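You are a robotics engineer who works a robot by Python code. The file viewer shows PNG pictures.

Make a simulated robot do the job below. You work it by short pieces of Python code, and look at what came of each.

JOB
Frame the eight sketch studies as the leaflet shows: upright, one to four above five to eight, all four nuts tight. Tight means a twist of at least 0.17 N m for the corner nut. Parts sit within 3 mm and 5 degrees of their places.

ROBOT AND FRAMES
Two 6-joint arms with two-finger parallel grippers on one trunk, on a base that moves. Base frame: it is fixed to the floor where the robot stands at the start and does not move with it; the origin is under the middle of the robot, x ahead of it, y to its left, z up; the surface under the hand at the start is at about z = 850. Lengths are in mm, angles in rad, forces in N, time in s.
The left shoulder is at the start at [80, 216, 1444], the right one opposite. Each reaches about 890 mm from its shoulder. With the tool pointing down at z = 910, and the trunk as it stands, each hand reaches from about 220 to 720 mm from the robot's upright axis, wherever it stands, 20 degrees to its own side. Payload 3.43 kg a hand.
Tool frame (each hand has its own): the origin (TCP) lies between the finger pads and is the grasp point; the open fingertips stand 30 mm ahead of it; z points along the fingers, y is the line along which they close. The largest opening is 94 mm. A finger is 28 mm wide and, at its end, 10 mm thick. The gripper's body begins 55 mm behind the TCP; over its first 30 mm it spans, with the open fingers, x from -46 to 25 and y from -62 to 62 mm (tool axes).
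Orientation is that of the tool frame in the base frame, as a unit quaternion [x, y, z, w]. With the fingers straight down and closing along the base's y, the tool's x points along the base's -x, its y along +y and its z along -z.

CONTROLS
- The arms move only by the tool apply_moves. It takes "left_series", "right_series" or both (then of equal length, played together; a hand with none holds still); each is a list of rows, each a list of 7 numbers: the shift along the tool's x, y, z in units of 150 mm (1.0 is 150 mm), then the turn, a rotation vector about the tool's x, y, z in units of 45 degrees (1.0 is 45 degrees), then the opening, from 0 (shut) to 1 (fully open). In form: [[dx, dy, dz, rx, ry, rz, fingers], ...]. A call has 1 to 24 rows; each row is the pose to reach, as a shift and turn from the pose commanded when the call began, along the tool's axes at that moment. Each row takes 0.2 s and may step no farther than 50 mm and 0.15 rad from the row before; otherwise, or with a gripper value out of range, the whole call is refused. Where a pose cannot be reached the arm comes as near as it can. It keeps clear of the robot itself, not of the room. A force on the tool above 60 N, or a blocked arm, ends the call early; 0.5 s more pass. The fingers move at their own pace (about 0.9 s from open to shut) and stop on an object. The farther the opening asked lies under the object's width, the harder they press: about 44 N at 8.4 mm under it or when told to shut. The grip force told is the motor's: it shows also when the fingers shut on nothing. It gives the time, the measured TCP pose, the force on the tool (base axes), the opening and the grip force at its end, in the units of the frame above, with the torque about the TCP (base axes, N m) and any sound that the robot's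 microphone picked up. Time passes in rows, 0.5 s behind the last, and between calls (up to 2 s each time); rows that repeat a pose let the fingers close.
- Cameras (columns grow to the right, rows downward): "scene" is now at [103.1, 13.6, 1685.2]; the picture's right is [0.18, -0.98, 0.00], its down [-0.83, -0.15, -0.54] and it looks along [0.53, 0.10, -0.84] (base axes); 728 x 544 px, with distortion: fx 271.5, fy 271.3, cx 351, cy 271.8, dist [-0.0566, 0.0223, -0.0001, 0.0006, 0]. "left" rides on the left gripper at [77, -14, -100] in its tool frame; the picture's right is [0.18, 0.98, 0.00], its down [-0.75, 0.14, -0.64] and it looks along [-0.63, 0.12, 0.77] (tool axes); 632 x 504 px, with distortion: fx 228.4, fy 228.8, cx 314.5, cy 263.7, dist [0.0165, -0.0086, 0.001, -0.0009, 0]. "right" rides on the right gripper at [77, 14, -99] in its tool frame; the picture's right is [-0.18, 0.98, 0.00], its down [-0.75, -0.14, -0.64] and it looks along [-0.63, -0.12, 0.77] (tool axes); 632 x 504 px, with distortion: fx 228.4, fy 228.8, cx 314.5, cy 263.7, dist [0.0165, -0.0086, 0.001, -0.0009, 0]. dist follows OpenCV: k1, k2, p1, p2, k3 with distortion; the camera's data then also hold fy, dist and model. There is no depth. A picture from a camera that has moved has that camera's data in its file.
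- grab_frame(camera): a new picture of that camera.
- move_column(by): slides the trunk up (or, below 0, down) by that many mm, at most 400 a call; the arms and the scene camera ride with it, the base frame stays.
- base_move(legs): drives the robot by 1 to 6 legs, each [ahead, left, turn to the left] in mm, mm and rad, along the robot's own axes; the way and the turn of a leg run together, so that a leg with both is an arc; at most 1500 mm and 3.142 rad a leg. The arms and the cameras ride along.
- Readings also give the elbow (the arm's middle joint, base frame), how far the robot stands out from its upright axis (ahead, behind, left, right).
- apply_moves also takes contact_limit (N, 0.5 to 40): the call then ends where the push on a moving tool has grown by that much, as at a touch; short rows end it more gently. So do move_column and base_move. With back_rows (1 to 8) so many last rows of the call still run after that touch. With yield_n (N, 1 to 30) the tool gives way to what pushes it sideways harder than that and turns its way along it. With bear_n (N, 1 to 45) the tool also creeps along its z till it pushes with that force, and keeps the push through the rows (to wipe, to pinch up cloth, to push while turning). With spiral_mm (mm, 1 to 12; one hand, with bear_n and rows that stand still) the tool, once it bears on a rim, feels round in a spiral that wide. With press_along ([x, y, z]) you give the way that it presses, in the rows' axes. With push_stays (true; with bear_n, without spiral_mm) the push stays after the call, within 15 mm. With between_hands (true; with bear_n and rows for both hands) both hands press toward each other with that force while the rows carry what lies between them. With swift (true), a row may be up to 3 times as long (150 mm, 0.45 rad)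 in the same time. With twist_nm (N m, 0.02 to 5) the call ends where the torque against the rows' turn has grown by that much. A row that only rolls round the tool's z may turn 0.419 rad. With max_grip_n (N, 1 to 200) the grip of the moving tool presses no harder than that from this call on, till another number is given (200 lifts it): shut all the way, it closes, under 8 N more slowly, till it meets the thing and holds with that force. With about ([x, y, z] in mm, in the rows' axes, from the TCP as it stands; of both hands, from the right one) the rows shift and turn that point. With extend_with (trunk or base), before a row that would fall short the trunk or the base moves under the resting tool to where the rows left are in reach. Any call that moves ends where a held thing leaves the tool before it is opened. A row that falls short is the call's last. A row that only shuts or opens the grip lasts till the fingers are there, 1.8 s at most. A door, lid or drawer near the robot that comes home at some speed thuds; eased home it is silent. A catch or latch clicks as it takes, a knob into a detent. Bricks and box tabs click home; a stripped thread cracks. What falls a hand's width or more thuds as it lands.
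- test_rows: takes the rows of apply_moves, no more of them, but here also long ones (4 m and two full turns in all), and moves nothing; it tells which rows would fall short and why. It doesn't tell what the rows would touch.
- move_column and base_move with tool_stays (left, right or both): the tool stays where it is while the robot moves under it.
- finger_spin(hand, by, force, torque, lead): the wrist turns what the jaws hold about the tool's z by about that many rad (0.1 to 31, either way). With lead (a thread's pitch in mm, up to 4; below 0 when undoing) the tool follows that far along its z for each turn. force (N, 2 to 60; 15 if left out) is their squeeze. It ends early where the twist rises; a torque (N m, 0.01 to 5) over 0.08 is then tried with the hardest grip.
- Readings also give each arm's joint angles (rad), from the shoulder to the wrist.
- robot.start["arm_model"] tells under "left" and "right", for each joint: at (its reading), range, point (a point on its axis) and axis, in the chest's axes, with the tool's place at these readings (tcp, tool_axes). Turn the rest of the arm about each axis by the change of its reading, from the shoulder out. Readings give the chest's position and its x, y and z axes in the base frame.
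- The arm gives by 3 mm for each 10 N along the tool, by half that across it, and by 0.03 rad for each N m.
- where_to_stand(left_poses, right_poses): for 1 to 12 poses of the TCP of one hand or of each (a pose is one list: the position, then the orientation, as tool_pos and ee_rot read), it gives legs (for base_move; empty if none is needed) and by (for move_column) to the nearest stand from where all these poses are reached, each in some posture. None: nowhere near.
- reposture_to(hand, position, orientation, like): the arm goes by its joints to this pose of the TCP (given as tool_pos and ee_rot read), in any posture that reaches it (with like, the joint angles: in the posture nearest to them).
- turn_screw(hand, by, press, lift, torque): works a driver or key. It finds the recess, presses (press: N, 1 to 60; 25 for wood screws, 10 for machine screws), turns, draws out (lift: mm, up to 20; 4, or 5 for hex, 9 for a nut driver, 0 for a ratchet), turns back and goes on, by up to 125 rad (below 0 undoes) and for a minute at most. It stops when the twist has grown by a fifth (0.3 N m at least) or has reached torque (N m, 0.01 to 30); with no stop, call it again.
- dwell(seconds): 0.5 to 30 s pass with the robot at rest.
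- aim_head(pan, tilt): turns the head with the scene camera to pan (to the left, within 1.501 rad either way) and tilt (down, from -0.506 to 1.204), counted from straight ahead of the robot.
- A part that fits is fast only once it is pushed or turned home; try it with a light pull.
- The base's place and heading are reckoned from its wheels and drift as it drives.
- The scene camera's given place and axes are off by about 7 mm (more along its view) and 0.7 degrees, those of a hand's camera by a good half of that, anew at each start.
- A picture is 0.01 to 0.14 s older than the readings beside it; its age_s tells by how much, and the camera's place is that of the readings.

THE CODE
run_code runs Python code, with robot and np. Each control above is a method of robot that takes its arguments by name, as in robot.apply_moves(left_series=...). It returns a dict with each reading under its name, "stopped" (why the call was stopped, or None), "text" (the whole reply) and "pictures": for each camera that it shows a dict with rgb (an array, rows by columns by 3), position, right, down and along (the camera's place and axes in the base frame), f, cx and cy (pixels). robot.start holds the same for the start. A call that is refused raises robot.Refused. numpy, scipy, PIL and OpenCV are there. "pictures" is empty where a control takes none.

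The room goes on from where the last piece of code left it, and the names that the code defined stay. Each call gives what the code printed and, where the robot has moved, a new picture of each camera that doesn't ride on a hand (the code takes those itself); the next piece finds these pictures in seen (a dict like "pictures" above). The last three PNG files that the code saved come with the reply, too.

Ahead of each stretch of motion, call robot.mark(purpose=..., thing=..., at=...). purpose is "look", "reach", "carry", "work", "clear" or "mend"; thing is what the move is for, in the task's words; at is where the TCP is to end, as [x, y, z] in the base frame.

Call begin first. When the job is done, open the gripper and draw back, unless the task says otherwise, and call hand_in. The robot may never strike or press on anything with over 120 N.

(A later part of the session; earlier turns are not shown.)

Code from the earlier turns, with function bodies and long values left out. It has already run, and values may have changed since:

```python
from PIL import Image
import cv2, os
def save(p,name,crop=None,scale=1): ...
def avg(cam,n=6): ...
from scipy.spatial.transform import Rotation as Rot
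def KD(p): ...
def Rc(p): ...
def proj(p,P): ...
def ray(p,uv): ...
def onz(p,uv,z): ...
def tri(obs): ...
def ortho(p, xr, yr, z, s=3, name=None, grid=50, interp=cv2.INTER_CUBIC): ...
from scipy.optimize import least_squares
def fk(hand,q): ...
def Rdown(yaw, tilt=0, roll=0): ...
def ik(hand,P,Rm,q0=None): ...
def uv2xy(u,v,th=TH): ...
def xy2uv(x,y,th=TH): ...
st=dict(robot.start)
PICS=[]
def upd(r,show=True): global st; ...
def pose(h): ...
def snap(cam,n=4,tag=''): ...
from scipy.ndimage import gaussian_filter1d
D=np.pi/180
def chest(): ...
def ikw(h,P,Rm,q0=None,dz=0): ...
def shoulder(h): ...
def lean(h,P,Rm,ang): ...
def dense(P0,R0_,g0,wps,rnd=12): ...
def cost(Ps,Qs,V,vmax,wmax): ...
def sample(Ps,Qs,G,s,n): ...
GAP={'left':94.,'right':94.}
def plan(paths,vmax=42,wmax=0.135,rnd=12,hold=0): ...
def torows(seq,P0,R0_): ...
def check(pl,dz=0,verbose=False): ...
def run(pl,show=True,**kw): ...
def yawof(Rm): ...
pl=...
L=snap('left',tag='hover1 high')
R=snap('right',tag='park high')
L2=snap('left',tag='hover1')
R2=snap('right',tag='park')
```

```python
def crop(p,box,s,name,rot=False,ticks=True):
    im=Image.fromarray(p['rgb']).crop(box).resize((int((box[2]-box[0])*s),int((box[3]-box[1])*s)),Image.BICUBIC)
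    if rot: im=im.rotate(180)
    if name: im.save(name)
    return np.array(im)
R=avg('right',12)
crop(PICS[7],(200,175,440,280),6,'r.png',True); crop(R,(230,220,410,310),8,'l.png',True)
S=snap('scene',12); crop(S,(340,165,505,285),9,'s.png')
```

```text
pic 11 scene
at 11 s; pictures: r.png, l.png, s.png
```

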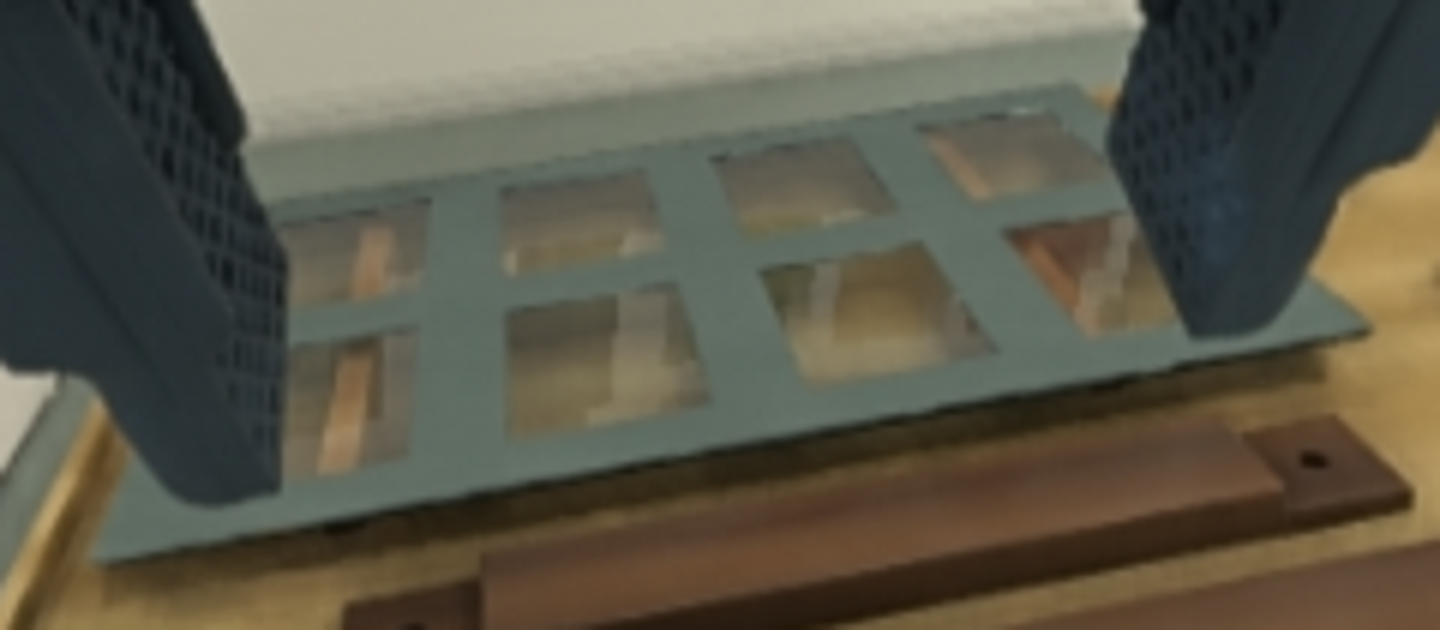

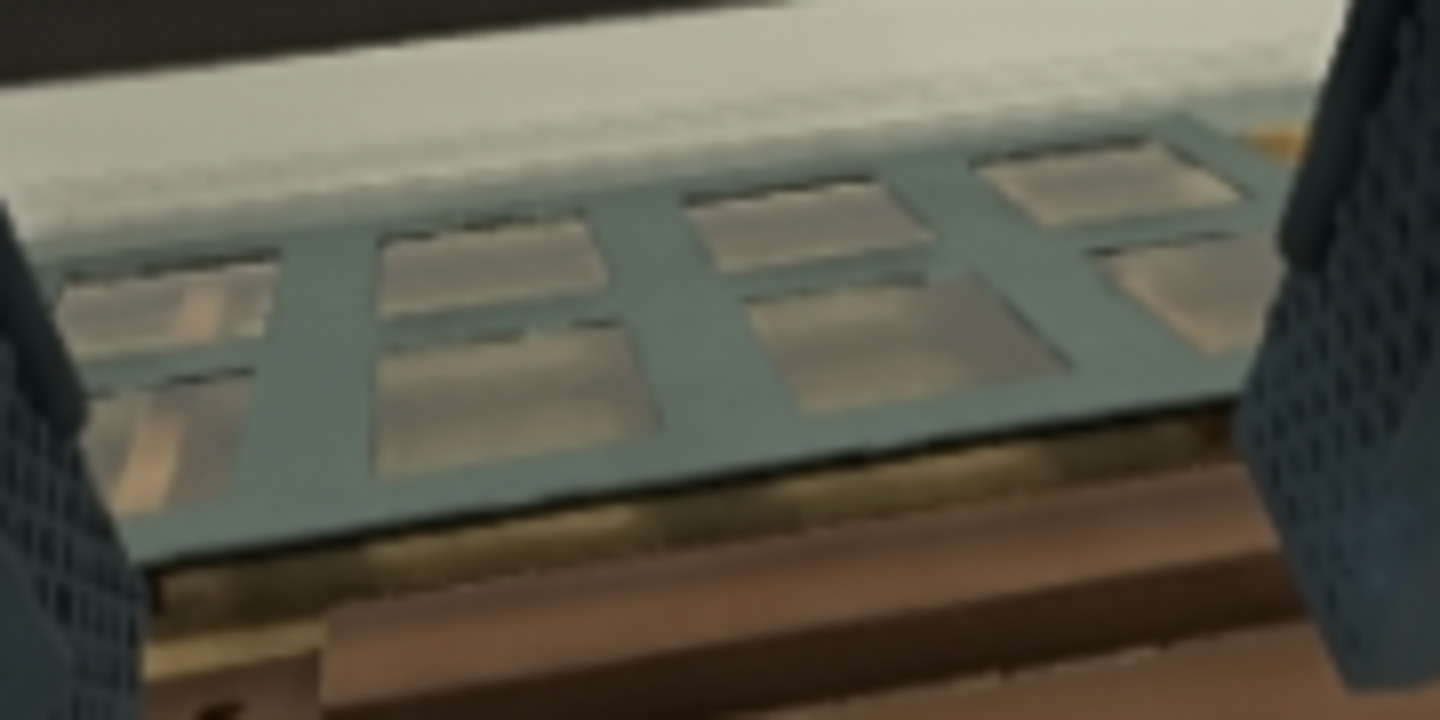

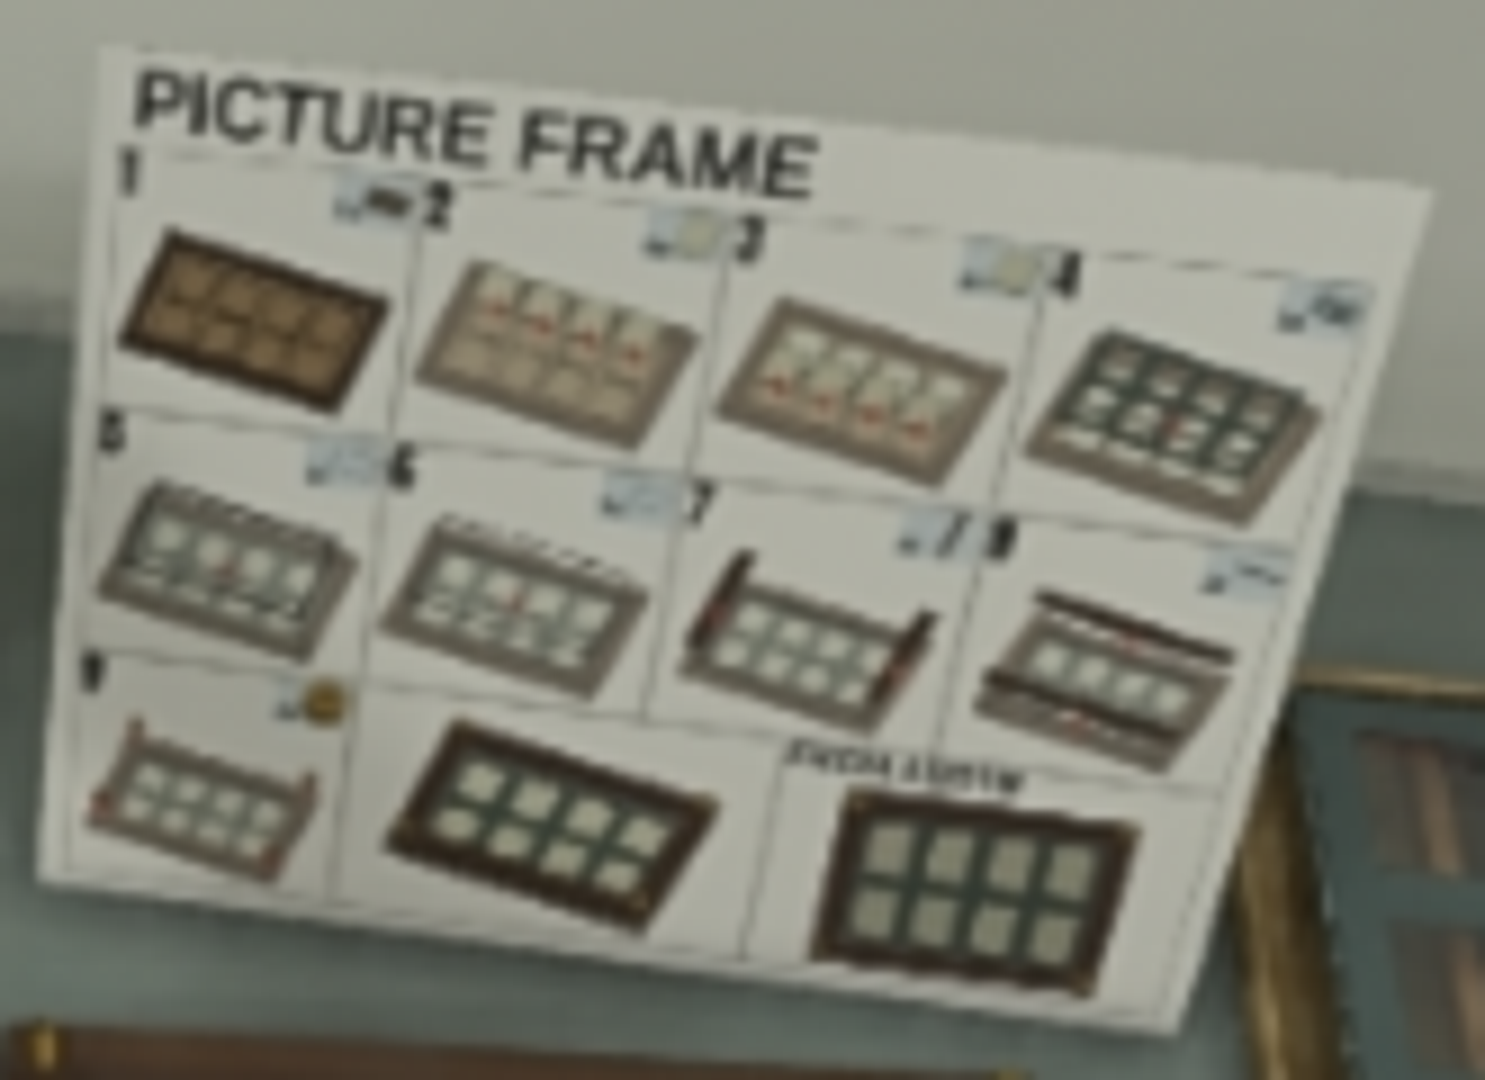

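```python
for i in (1,4,6,9,2,5,7,10):
    p=PICS[i];P,Rm=p['tool']; print(i,(Rm.T@(p['position']-P)).round(2),(Rc(p)@Rm).round(3).tolist())
CAL={'left':np.zeros(6),'right':np.zeros(6)}
def cal(p,c=None,dp=None):
    # corrected picture: c = shift (tool axes, mm) and turn (tool axes, rad) of the camera on its mount
    if p['cam']=='scene': return p
    c=CAL[p['cam']] if c is None else c
    P,Rm=p['tool']; q=dict(p)
    M=Rm@Rot.from_rotvec(c[3:]).as_matrix()@Rm.T
    pos=p['position']+Rm@c[:3]
    if dp is not None:
        Md=Rot.from_rotvec(dp[3:]).as_matrix(); pos=P+Md@(pos-P)+dp[:3]; M=Md@M
    q['position']=pos
    U,_,Vt=np.linalg.svd(Rc(p)); Rr=U@Vt
    q['right'],q['down'],q['along']=Rr@M.T
    return q
ims=[ortho(cal(PICS[i]),(480,870),(340,540),868,2.6) for i in (4,6,9)]
Image.fromarray(np.hstack(ims)).save('l.png')
```

```text
1 [ 76.59 -15.7  -96.35] [[0.185, 0.983, 0.0], [-0.752, 0.142, -0.644], [-0.633, 0.119, 0.765]]
4 [ 76.58 -15.16 -98.5 ] [[0.183, 0.983, -0.0], [-0.755, 0.14, -0.641], [-0.63, 0.118, 0.767]]
6 [ 75.82 -14.64 -99.06] [[0.185, 0.983, -0.002], [-0.755, 0.141, -0.64], [-0.629, 0.119, 0.768]]
9 [ 76.96 -14.83 -99.23] [[0.183, 0.983, -0.003], [-0.753, 0.138, -0.643], [-0.632, 0.12, 0.766]]
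2 [ 76.6   12.2  -98.68] [[-0.185, 0.983, -0.0], [-0.753, -0.142, -0.642], [-0.631, -0.119, 0.766]]
5 [ 75.65  12.71 -99.8 ] [[-0.183, 0.983, 0.0], [-0.753, -0.14, -0.642], [-0.632, -0.118, 0.766]]
7 [ 76.44  14.47 -99.61] [[-0.184, 0.983, 0.003], [-0.753, -0.139, -0.643], [-0.631, -0.12, 0.766]]
10 [  76.48   14.45 -100.56] [[-0.185, 0.983, 0.002], [-0.753, -0.14, -0.643], [-0.631, -0.12, 0.766]]
at 11 s; pictures: l.png
```

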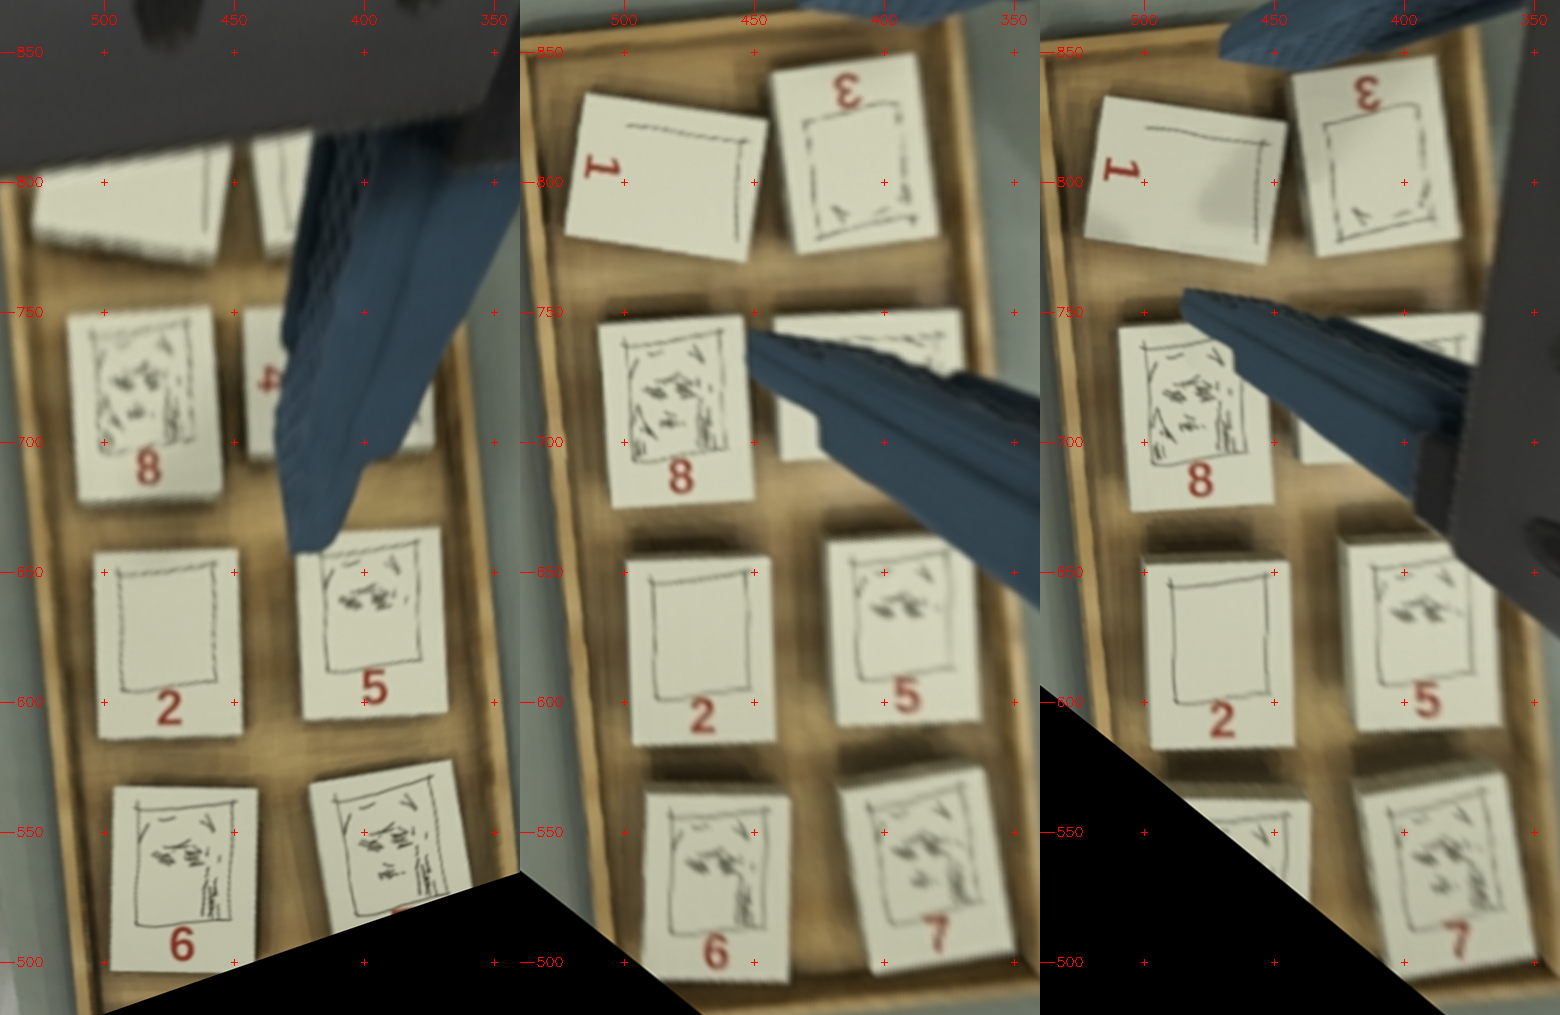

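```python
for k in range(3):
    g=robot.grab_frame(camera='left'); p=g['pictures']['left']; print(p['position'],p['along'],p['right'],g['taken'])
print(g['text'])
print(PICS[9]['position'],PICS[1]['position'],robot.start['pictures'].keys())
for h in ('left','right'):
    c,A=chest(); P,Rm,_=fk(h,st[h+'_joint angles']); print(h,(c+A@P).round(1),st[h+'_tool_pos'],Rot.from_matrix(A@Rm@pose(h)[1].T).as_rotvec().round(4))
print(st['left_tool_pos'],st['left_ee_rot'],st['left_joint angles'])
```

```text
[ 800.4  565.  1034. ] [ 0.0184 -0.64   -0.7681] [ 0.9995  0.0314 -0.0021] 
[ 800.4  565.  1034. ] [ 0.0184 -0.64   -0.7681] [ 0.9995  0.0314 -0.0021] 
[ 800.4  565.  1034. ] [ 0.0184 -0.64   -0.7681] [ 0.9995  0.0314 -0.0021] 
taken
[ 800.4  565.  1034. ] [ 415.6  344.7 1097.2] dict_keys(['scene', 'right', 'left'])
left [802.9 487.7 936.1] [802.8, 487.0, 934.5] [-0.0003 -0.0044  0.0006]
right [ 691.2 -331.5  952.6] [691.3, -331.6, 950.7] [-0.002  -0.0033 -0.0007]
[802.8, 487.0, 934.5] [0.759, 0.651, -0.001, -0.003] [0.175, 0.862, 0.0, 0.74, -0.003, -1.602, -2.047]
at 11 s; pictures: none, as the robot has not moved
```

```python
for c in ('left','right'): print(robot.start['pictures'][c]['position'],PICS[1 if c=='left' else 2]['position'])
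def patch(p,c,z,half,s=4,th=0):
    g=np.arange(-half[0],half[0]+1e-6,1/s);k=np.arange(-half[1],half[1]+1e-6,1/s)
    A,B=np.meshgrid(-g,-k,indexing='ij')
    X=c[0]+A*np.cos(th)-B*np.sin(th);Y=c[1]+A*np.sin(th)+B*np.cos(th)
    uv=np.nan_to_num(proj(p,np.stack([X,Y,np.full_like(X,z)],-1)),nan=-100).astype(np.float32)
    return cv2.remap(p['rgb'],uv[...,0],uv[...,1],cv2.INTER_CUBIC)
def hp(im,s=4,b=0.7):
    g=im[...,1].astype(np.float32); return cv2.GaussianBlur(g,(0,0),b*s)-cv2.GaussianBlur(g,(0,0),3*s)
def match(pa,ca,pb,cb,z,half=(9,9),srch=8,s=4,zb=None):
    T=hp(patch(pa,ca,z,(half[0]+4,half[1]+4),s),s)[4*s:-4*s,4*s:-4*s]
    I=hp(patch(pb,cb,z if zb is None else zb,(half[0]+srch,half[1]+srch),s),s)
    m=cv2.matchTemplate(I,T,cv2.TM_CCOEFF_NORMED); i,j=np.unravel_index(m.argmax(),m.shape)
    if not(0<i<m.shape[0]-1 and 0<j<m.shape[1]-1): return None,0
    f=lambda a,b,c:(a-c)/(2*(a-2*b+c))
    di=i+f(m[i-1,j],m[i,j],m[i+1,j])-srch*s; dj=j+f(m[i,j-1],m[i,j],m[i,j+1])-srch*s
    return np.array([cb[0]-di/s,cb[1]-dj/s]),m.max()
feats={'n1':(806,508),'k1':(815,456),'n3':(835,414),'k3':(787,418),'k3b':(787,393),'n8':(686,478),'k8':(720,483),'n2':(594,470),'k2a':(647,488),'k2b':(650,453),'n5':(602,391),'k5':(637,395),'k6':(537,465),'n6':(504,465),'k7':(540,385),'n7':(510,378)}
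vis={9:['n1','k1','n3','k3','k3b','n8','k8','n2','k2a','k2b','n5','k5','k7','n7'],4:['n8','k8','n2','k2a','k2b','n5','k5','k6','n6','k7']}
OBS=[]
for n,c in feats.items():
    OBS.append((6,n,proj(cal(PICS[6]),[*c,868])))
    for i,v in vis.items():
        if n in v:
            cb,q=match(cal(PICS[6]),c,cal(PICS[i]),c,868)
            print(n,i,None if cb is None else (cb-c).round(1),round(q,2))
            if q>.7: OBS.append((i,n,proj(cal(PICS[i]),[*cb,868])))
```

```text
[ 415.6  344.7 1097.2] [ 415.6  344.7 1097.2]
[ 427.8 -115.3 1099. ] [ 427.8 -115.3 1099. ]
n1 9 [-1.   0.3] 1.0
k1 9 [-0.9  0.1] 0.99
n3 9 [-0.9 -0.2] 0.98
k3 9 [-0.9 -0.1] 0.92
k3b 9 [-0.8  0.4] 0.84
n8 9 [-1.4  0.2] 0.99
n8 4 [3.3 4.8] 0.97
k8 9 [-1.2  0.2] 0.99
k8 4 [3.5 4.7] 0.94
n2 9 [-1.6  0.1] 0.99
n2 4 [3.  5.1] 0.97
k2a 9 [-1.5  0.4] 0.99
k2a 4 [2.8 5. ] 0.97
k2b 9 [-1.6  0.1] 0.98
k2b 4 [2.9 4.8] 0.98
n5 9 [-1.8 -0.1] 0.99
n5 4 [3.1 4.8] 0.94
k5 9 [-1.7 -0.2] 0.99
k5 4 [3.2 4.7] 0.97
k6 4 [3.  5.2] 0.96
n6 4 [3.  5.3] 0.95
k7 9 [-2.2 -0.4] 0.99
k7 4 [3.  4.9] 0.92
n7 9 [-2.3 -0.5] 0.99
at 11 s; pictures: none, as the robot has not moved
```

```python
MOUNT={}
for h,ids in (('left',(4,6,9)),('right',(5,7,10))):
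    Ms=[Rc(PICS[i])@PICS[i]['tool'][1] for i in ids]; U,_,Vt=np.linalg.svd(np.mean(Ms,0))
    MOUNT[h]=(np.array([76.6,-14.3 if h=='left' else 14.0,-99.6]),U@Vt)
def cal(p,c=None,dp=None,tool=None):
    if p['cam']=='scene': return p
    c=CAL[p['cam']] if c is None else c
    P,Rm=p['tool'] if tool is None else tool; q=dict(p); t,M=MOUNT[p['cam']]
    if dp is not None: P=P+dp[:3]; Rm=Rot.from_rotvec(dp[3:]).as_matrix()@Rm
    q['position']=P+Rm@(t+c[:3])
    q['right'],q['down'],q['along']=M@(Rm@Rot.from_rotvec(c[3:]).as_matrix()).T
    return q
def intool(p,c=None): return cal(p,c,tool=(np.zeros(3),np.eye(3)))
def BA(OBS,h,zgroups={},prior_pts={},extra=None,verbose=True):
    ids=sorted({o[0] for o in OBS}); names=sorted({o[1] for o in OBS})
    X0=[]
    for n in names:
        ob=[(cal(PICS[i]),uv) for i,m,uv in OBS if m==n]
        X0.append(prior_pts[n] if n in prior_pts else onz(ob[0][0],ob[0][1],868)[0])
    gk=list(zgroups)
    def f(x):
        c=x[:6];dps=x[6:6+6*len(ids)].reshape(-1,6);X=x[6+6*len(ids):6+6*len(ids)+3*len(names)].reshape(-1,3);zs=x[6+6*len(ids)+3*len(names):]
        r=[c[:3]/3,c[3:]/0.006,(dps[:,:3]/0.7).ravel(),(dps[:,3:]/0.0015).ravel()]
        for k,i in enumerate(ids):
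            q=cal(PICS[i],c,dps[k]); o=[(names.index(n),uv) for j,n,uv in OBS if j==i]
            r.append(((proj(q,X[[a for a,_ in o]])-np.array([u for _,u in o]))/0.2).ravel())
        for k,g in enumerate(gk): r.append((X[[names.index(n) for n in zgroups[g] if n in names],2]-zs[k])/0.1)
        if extra: r.append(extra(c))
        return np.concatenate(r)
    x0=np.r_[CAL[h],np.zeros(6*len(ids)),np.ravel(X0),[868.]*len(gk)]
    s=least_squares(f,x0,loss='soft_l1',f_scale=2,x_scale='jac'); x=s.x
    cov=np.linalg.pinv(s.jac.T@s.jac)
    if verbose:
        print('cal',x[:3].round(2),x[3:6].round(4),'sd',np.sqrt(np.diag(cov))[:6].round(4),'cost',round(s.cost,1),'n',len(s.fun))
        print('z',dict(zip(gk,x[6+6*len(ids)+3*len(names):].round(2))))
        for k,i in enumerate(ids): print(i,x[6+6*k:9+6*k].round(2),x[9+6*k:12+6*k].round(4))
    return x[:6],dict(zip(ids,x[6:6+6*len(ids)].reshape(-1,6))),dict(zip(names,x[6+6*len(ids):6+6*len(ids)+3*len(names)].reshape(-1,3)))
c,dps,X=BA(OBS,'left',{'card':list(feats)})
CAL['left']=c
def fingerdraw(p,box,s,c=None):
    q=intool(p,c); im=crop(p,box,s,None); g=p['gap']/2
    for sg in (-1,1):
        for x in (-14,-7,0,7,14):
            for z in (30,20,10,0):
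                u=proj(q,[x,sg*g,z]); cv2.circle(im,(int((u[0]+.5-box[0])*s),int((u[1]+.5-box[1])*s)),2,(255,0,0) if z==30 else (255,255,0),-1)
    return im
Image.fromarray(np.vstack([fingerdraw(PICS[i],(180,185,450,310),5) for i in (9,4)])).save('l.png')
```

```text
cal [ 2.96 -1.45  0.  ] [-0.0017  0.0017  0.0017] sd [1.9983e+00 1.3855e+00 3.0000e+00 1.9000e-03 2.1000e-03 5.8000e-03] cost 6.2 n 120
z {'card': np.float64(869.0)}
4 [-0.03 -0.1  -0.76] [0.0003 0.     0.0005]
6 [-0.53 -0.03  0.36] [0.0005 0.0007 0.0004]
9 [0.57 0.13 0.32] [-0.0005 -0.0005 -0.001 ]
at 11 s; pictures: l.png
```

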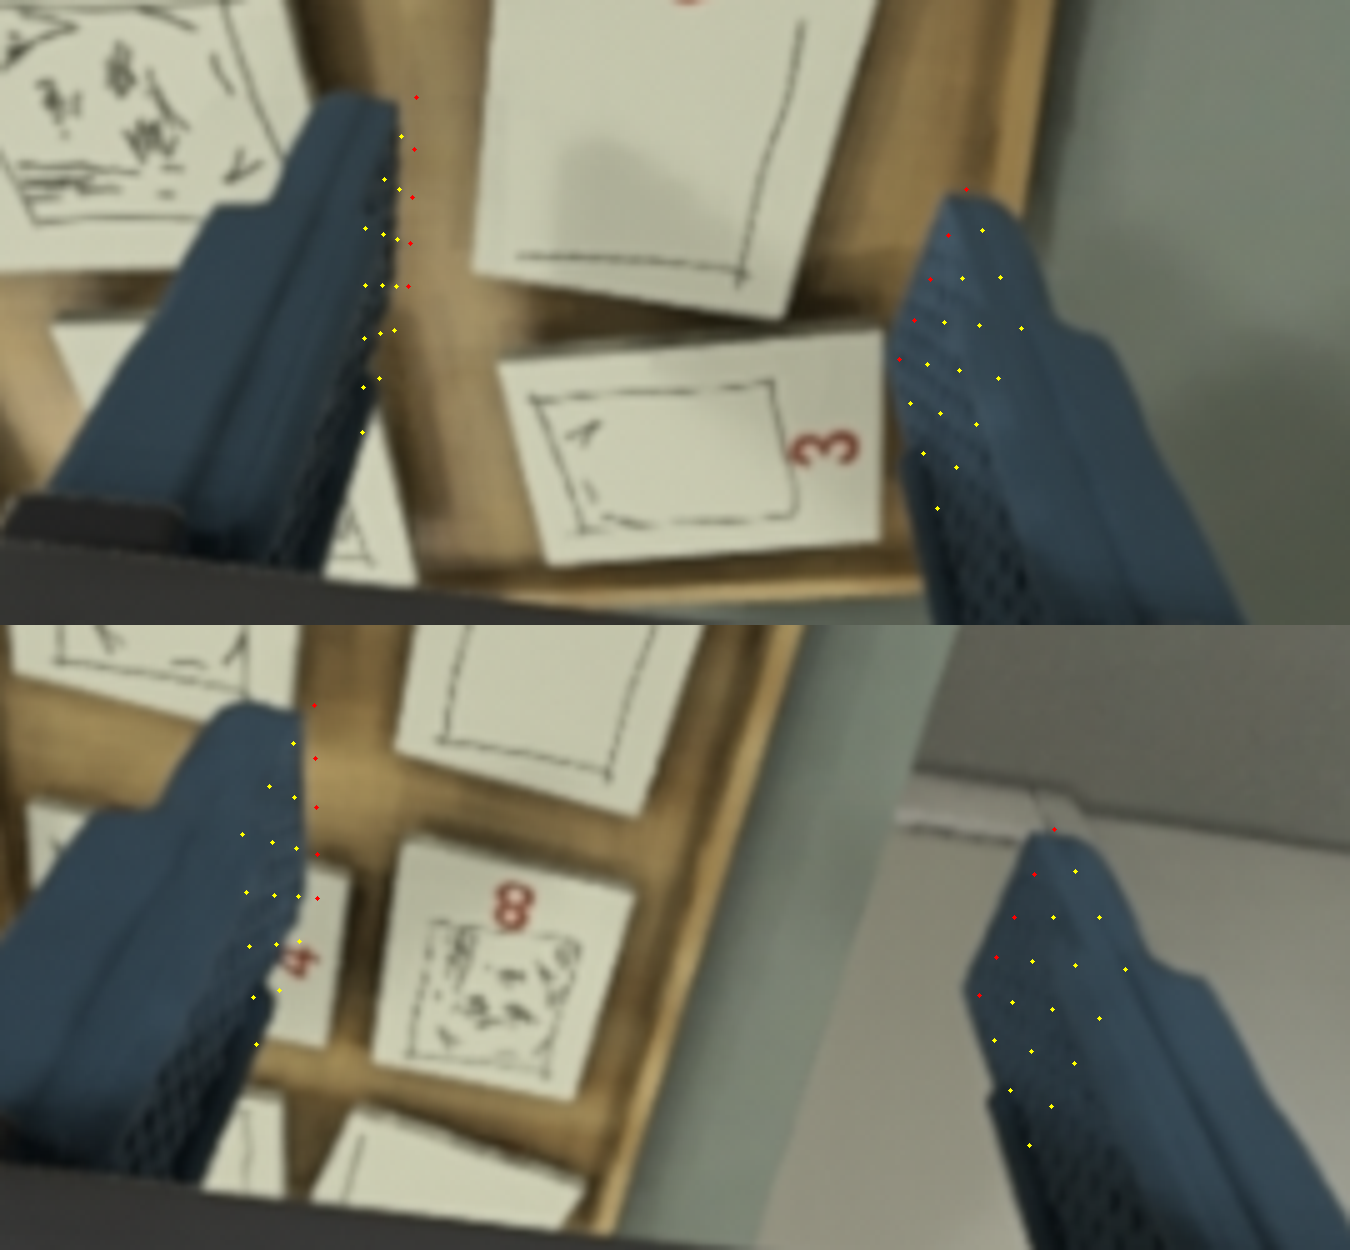

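```python
FT={'left':[(9,-1,1,(259.1,205.3)),(9,-1,-1,(258.1,242.5)),(9,1,1,(368.9,223.9)),(9,1,-1,(356.7,254.9)),
            (4,-1,1,(239.7,202.3)),(4,-1,-1,(240.3,238.9)),(4,1,1,(386.1,226.1)),(4,1,-1,(372.3,257.5))]}
def fex(h,w=13.2):
    def e(c): return np.concatenate([(proj(intool(PICS[i],c),[sx*w,sy*PICS[i]['gap']/2,30])-uv)/[0.5,1.0] for i,sy,sx,uv in FT[h]])
    return e
c,dps,X=BA(OBS,'left',{'card':list(feats)},extra=fex('left'))
print(fex('left')(c).reshape(-1,2).round(1))
CAL['left']=c
Image.fromarray(np.vstack([fingerdraw(PICS[i],(180,185,450,310),5) for i in (9,4)])).save('l.png')
from scipy.ndimage import map_coordinates
def bright(p): 
    a=p['rgb'].astype(float); return a[...,2]*0.6+a[...,1]*0.4
def rectfit(p,c,th,z,size=(71,55),fix=False,rng=3.5,img=None,sides=(0,1,2,3),sign=1,it=3,frac=0.85,minq=12):
    # size: (along th, across); bright inside
    img=bright(p) if img is None else img
    x=np.array([c[0],c[1],th,size[0],size[1]],float)
    for _ in range(it):
        a=np.array([np.cos(x[2]),np.sin(x[2])]);b=np.array([-a[1],a[0]]);E=[]
        for k,(n,t,hn,ht) in enumerate(((a,b,x[3]/2,x[4]/2),(-a,b,x[3]/2,x[4]/2),(b,a,x[4]/2,x[3]/2),(-b,a,x[4]/2,x[3]/2))):
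            if k not in sides: continue
            for s in np.linspace(-frac,frac,21)*ht:
                d=np.arange(-rng,rng+.01,.1); Q=x[:2]+n*(hn+d[:,None])+t*s
                v=0
                for o in (-1,0,1):
                    uv=proj(p,np.c_[Q+t*o,np.full(len(d),z)])
                    v=v+map_coordinates(img,[uv[:,1],uv[:,0]],order=1,cval=np.nan)/3
                if np.isnan(v).any(): continue
                g=-sign*gaussian_filter1d(v,4,order=1,mode='nearest')*10; j=g.argmax()
                if 3<j<len(d)-4 and g[j]>minq:
                    w=np.clip(g-0.6*g[j],0,None)*(abs(d-d[j])<1.5); E.append((k,x[:2]+n*(hn+(w@d)/w.sum())+t*s))
        ks=np.array([e[0] for e in E]);Q=np.array([e[1] for e in E])
        def f(y):
            a=np.array([np.cos(y[2]),np.sin(y[2])]);b=np.array([-a[1],a[0]]);N=np.array([a,-a,b,-b])[ks]
            return np.r_[((Q-y[:2])*N).sum(1)-np.where(ks<2,y[3],y[4])/2,(y[3:]-size)*(30 if fix else .05),(y[:2]-c[:2])*.01]
        s=least_squares(f,x,loss='cauchy',f_scale=.3); x=s.x; rng=max(2.2,rng*.7)
    r=s.fun[:len(E)]
    return x,[int(((ks==k)&(abs(r)<.5)).sum()) for k in range(4)]
CARD0={1:(803,484,-98),2:(620,470,2),3:(811,411,187),4:(722,405,-88),5:(628,392,2),6:(530,463,0),7:(537,382,10),8:(712,479,3)}
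for n,(x,y,t) in CARD0.items():
    for i in (4,6,9):
        try:
            r,k=rectfit(cal(PICS[i],dp=dps[i]),(x,y),t*D,869,rng=6,it=4)
            if sum(k)>35: print(n,i,r[:2].round(1),round(r[2]/D,1),r[3:].round(1),k)
        except Exception as e: pass
```

```text
cal [ 4.07  1.05 -0.78] [-0.0014  0.002   0.0074] sd [0.3966 0.4185 0.446  0.0018 0.002  0.0035] cost 10.6 n 136
z {'card': np.float64(867.51)}
4 [ 0.27 -0.72 -0.51] [ 0.     -0.0002  0.0004]
6 [-0.7   0.23  0.63] [0.0006 0.0008 0.0001]
9 [ 0.38  0.43 -0.1 ] [-0.0004 -0.0007 -0.0012]
[[ 0.6  0.7]
 [ 0.8 -1.2]
 [-0.7 -0.3]
 [-0.1  0.5]
 [-1.   0.4]
 [ 0.3 -0.2]
 [ 0.2  0.3]
 [ 0.6  0.1]]
1 4 [800.1 487.8] -99.0 [71.9 55.1] [17, 8, 0, 17]
1 6 [803.  488.7] -99.1 [71.5 55.5] [21, 21, 21, 21]
1 9 [802.9 488.9] -99.1 [71.2 55.2] [21, 21, 21, 21]
2 4 [618. 476.] 1.2 [71.7 55.7] [21, 21, 21, 21]
2 6 [620.1 471.2] 1.3 [71.6 44.6] [21, 21, 13, 21]
2 9 [620.6 471.6] 1.1 [71.3 44.4] [21, 21, 15, 21]
3 6 [811.5 415.3] 187.2 [71.2 56.2] [21, 21, 21, 21]
3 9 [811.5 415.6] 187.4 [70.8 55.5] [21, 21, 21, 21]
4 4 [719.8 409.7] -808.1 [71.8 55.9] [8, 21, 4, 5]
4 6 [722.3 410.4] -88.2 [72.  55.8] [9, 11, 21, 4]
5 4 [625.2 397.7] 2.2 [71.4 55.8] [15, 21, 20, 21]
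5 6 [627.3 398.3] 2.3 [71.7 55.8] [17, 21, 21, 19]
5 9 [627.8 393.4] 2.3 [71.3 44.6] [13, 21, 7, 16]
6 4 [527.  460.3] -1.5 [71.2 54.9] [18, 9, 13, 0]
6 6 [528.6 460.3] -1.5 [71.7 54.9] [17, 18, 7, 0]
7 6 [535.7 384.3] 9.2 [72.1 44.7] [21, 21, 4, 21]
7 9 [537.2 379.6] 9.2 [71.8 55. ] [18, 18, 6, 0]
8 4 [710.2 484.2] 3.2 [71.7 55.8] [21, 18, 21, 21]
8 6 [712.5 485.1] 3.1 [71.5 55.7] [21, 21, 21, 21]
8 9 [712.8 479.8] 3.2 [71.  44.2] [7, 21, 6, 12]
at 11 s; pictures: l.png
```

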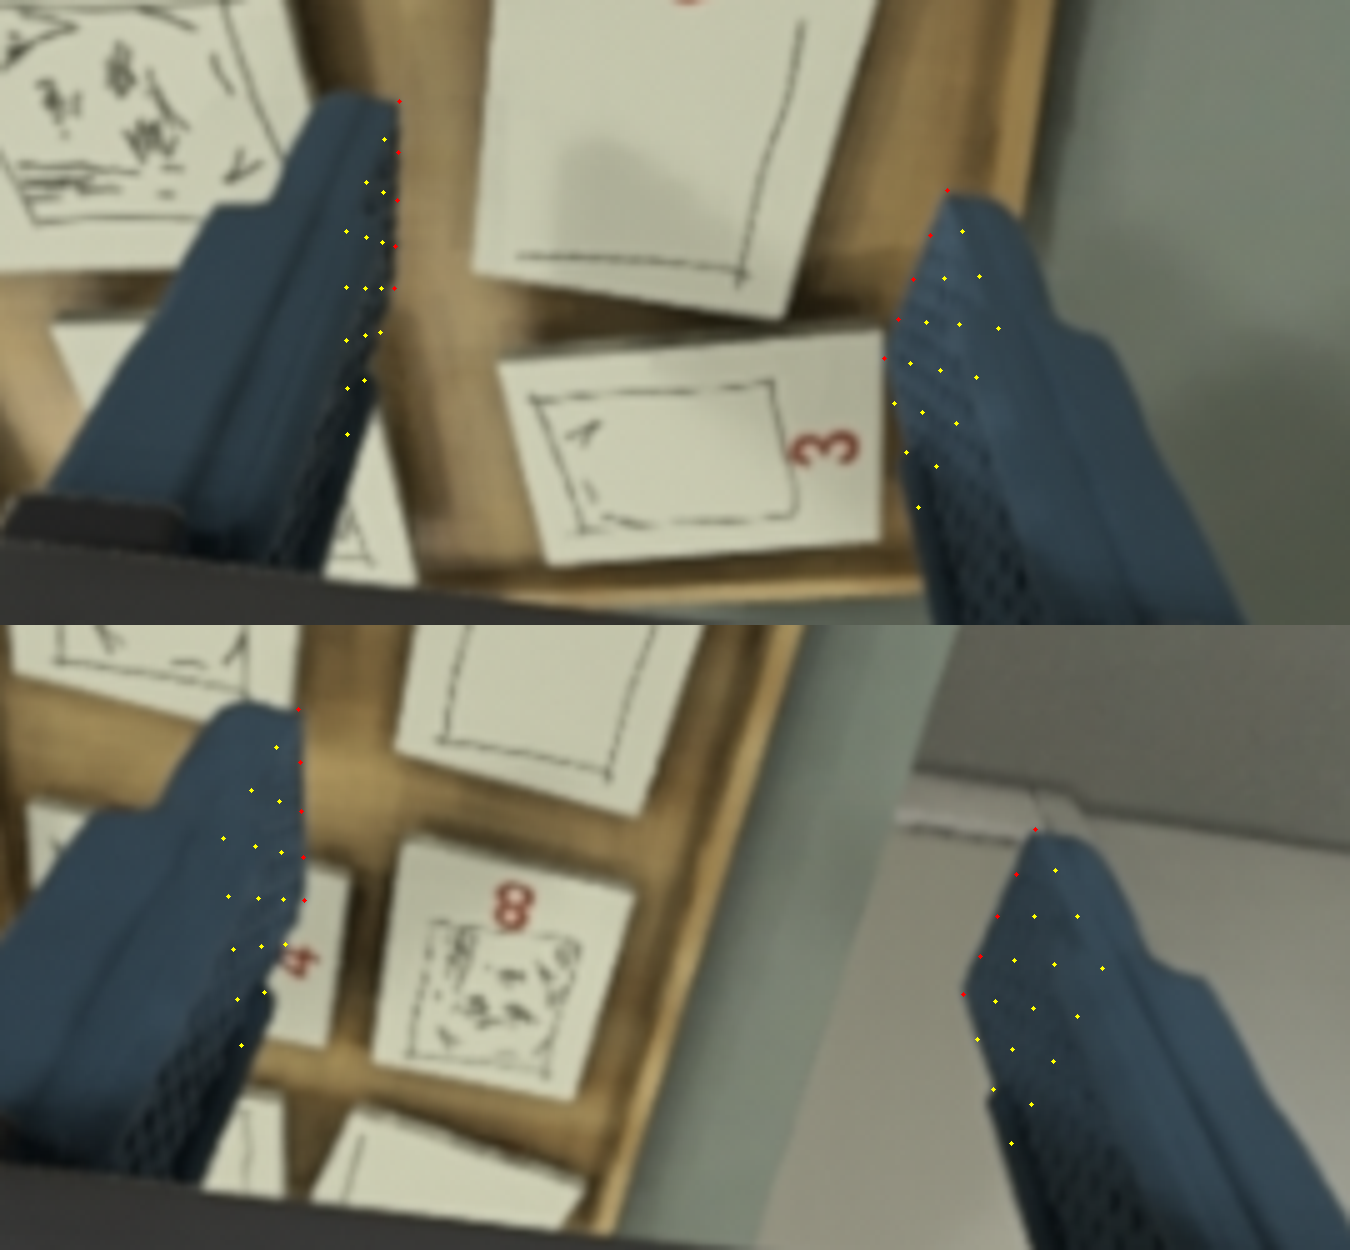

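```python
def prof(p,P0,dirv,z,t,half=15,rng=(-8,12)):
    d=np.arange(rng[0],rng[1]+.01,.5); out=0
    ss=np.linspace(-half,half,15)
    for s in ss:
        Q=np.array(P0)+np.outer(d,dirv)+np.array(t)*s
        uv=proj(p,np.c_[Q,np.full(len(d),z)]); out=out+map_coordinates(p['rgb'].astype(float).mean(2),[uv[:,1],uv[:,0]],order=3)/len(ss)
    return d,out
q=cal(PICS[9],dp=dps[9]); print(q['position'])
for n,(x,y,t) in {2:(619,476.5,1.2),5:(626.5,398,2.3),7:(534.5,384,9.2)}.items():
    a=np.array([np.cos(t*D),np.sin(t*D)]);b=np.array([-a[1],a[0]])
    d,v=prof(q,np.array([x,y])+36*a,a,867.5,b,rng=(-4,12)); 
    print(n,'ratio',((q['position'][:2]-np.array([x,y])-36*a)@a/(q['position'][2]-867.5)).round(2),dict(zip(d,v.round().astype(int))).__repr__().replace('np.float64','').replace('np.int64','').replace('(','').replace(')',''))
crop(PICS[9],(0,160,200,320),7,'l.png')
crop(PICS[5],(150,0,420,250),5,'r.png')
crop(PICS[5],(440,20,632,200),7,'s.png')
```

```text
[ 802.9407939   568.87979425 1035.02447738]
2 ratio 0.89 {-4.0: 193, -3.5: 193, -3.0: 194, -2.5: 194, -2.0: 193, -1.5: 187, -1.0: 171, -0.5: 145, 0.0: 116, 0.5: 91, 1.0: 77, 1.5: 72, 2.0: 72, 2.5: 70, 3.0: 65, 3.5: 57, 4.0: 47, 4.5: 38, 5.0: 34, 5.5: 33, 6.0: 34, 6.5: 33, 7.0: 33, 7.5: 34, 8.0: 36, 8.5: 39, 9.0: 42, 9.5: 44, 10.0: 45, 10.5: 47, 11.0: 50, 11.5: 53, 12.0: 56}
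5 ratio 0.88 {-4.0: 185, -3.5: 185, -3.0: 184, -2.5: 182, -2.0: 175, -1.5: 163, -1.0: 146, -0.5: 125, 0.0: 104, 0.5: 89, 1.0: 79, 1.5: 75, 2.0: 73, 2.5: 69, 3.0: 64, 3.5: 57, 4.0: 51, 4.5: 47, 5.0: 45, 5.5: 45, 6.0: 47, 6.5: 48, 7.0: 49, 7.5: 49, 8.0: 50, 8.5: 50, 9.0: 50, 9.5: 50, 10.0: 50, 10.5: 50, 11.0: 50, 11.5: 51, 12.0: 52}
7 ratio 1.54 {-4.0: 187, -3.5: 188, -3.0: 188, -2.5: 185, -2.0: 178, -1.5: 168, -1.0: 155, -0.5: 140, 0.0: 124, 0.5: 110, 1.0: 99, 1.5: 93, 2.0: 89, 2.5: 88, 3.0: 87, 3.5: 87, 4.0: 86, 4.5: 85, 5.0: 82, 5.5: 78, 6.0: 74, 6.5: 68, 7.0: 63, 7.5: 58, 8.0: 54, 8.5: 52, 9.0: 51, 9.5: 51, 10.0: 51, 10.5: 52, 11.0: 52, 11.5: 53, 12.0: 54}
at 11 s; pictures: l.png, r.png, s.png
```

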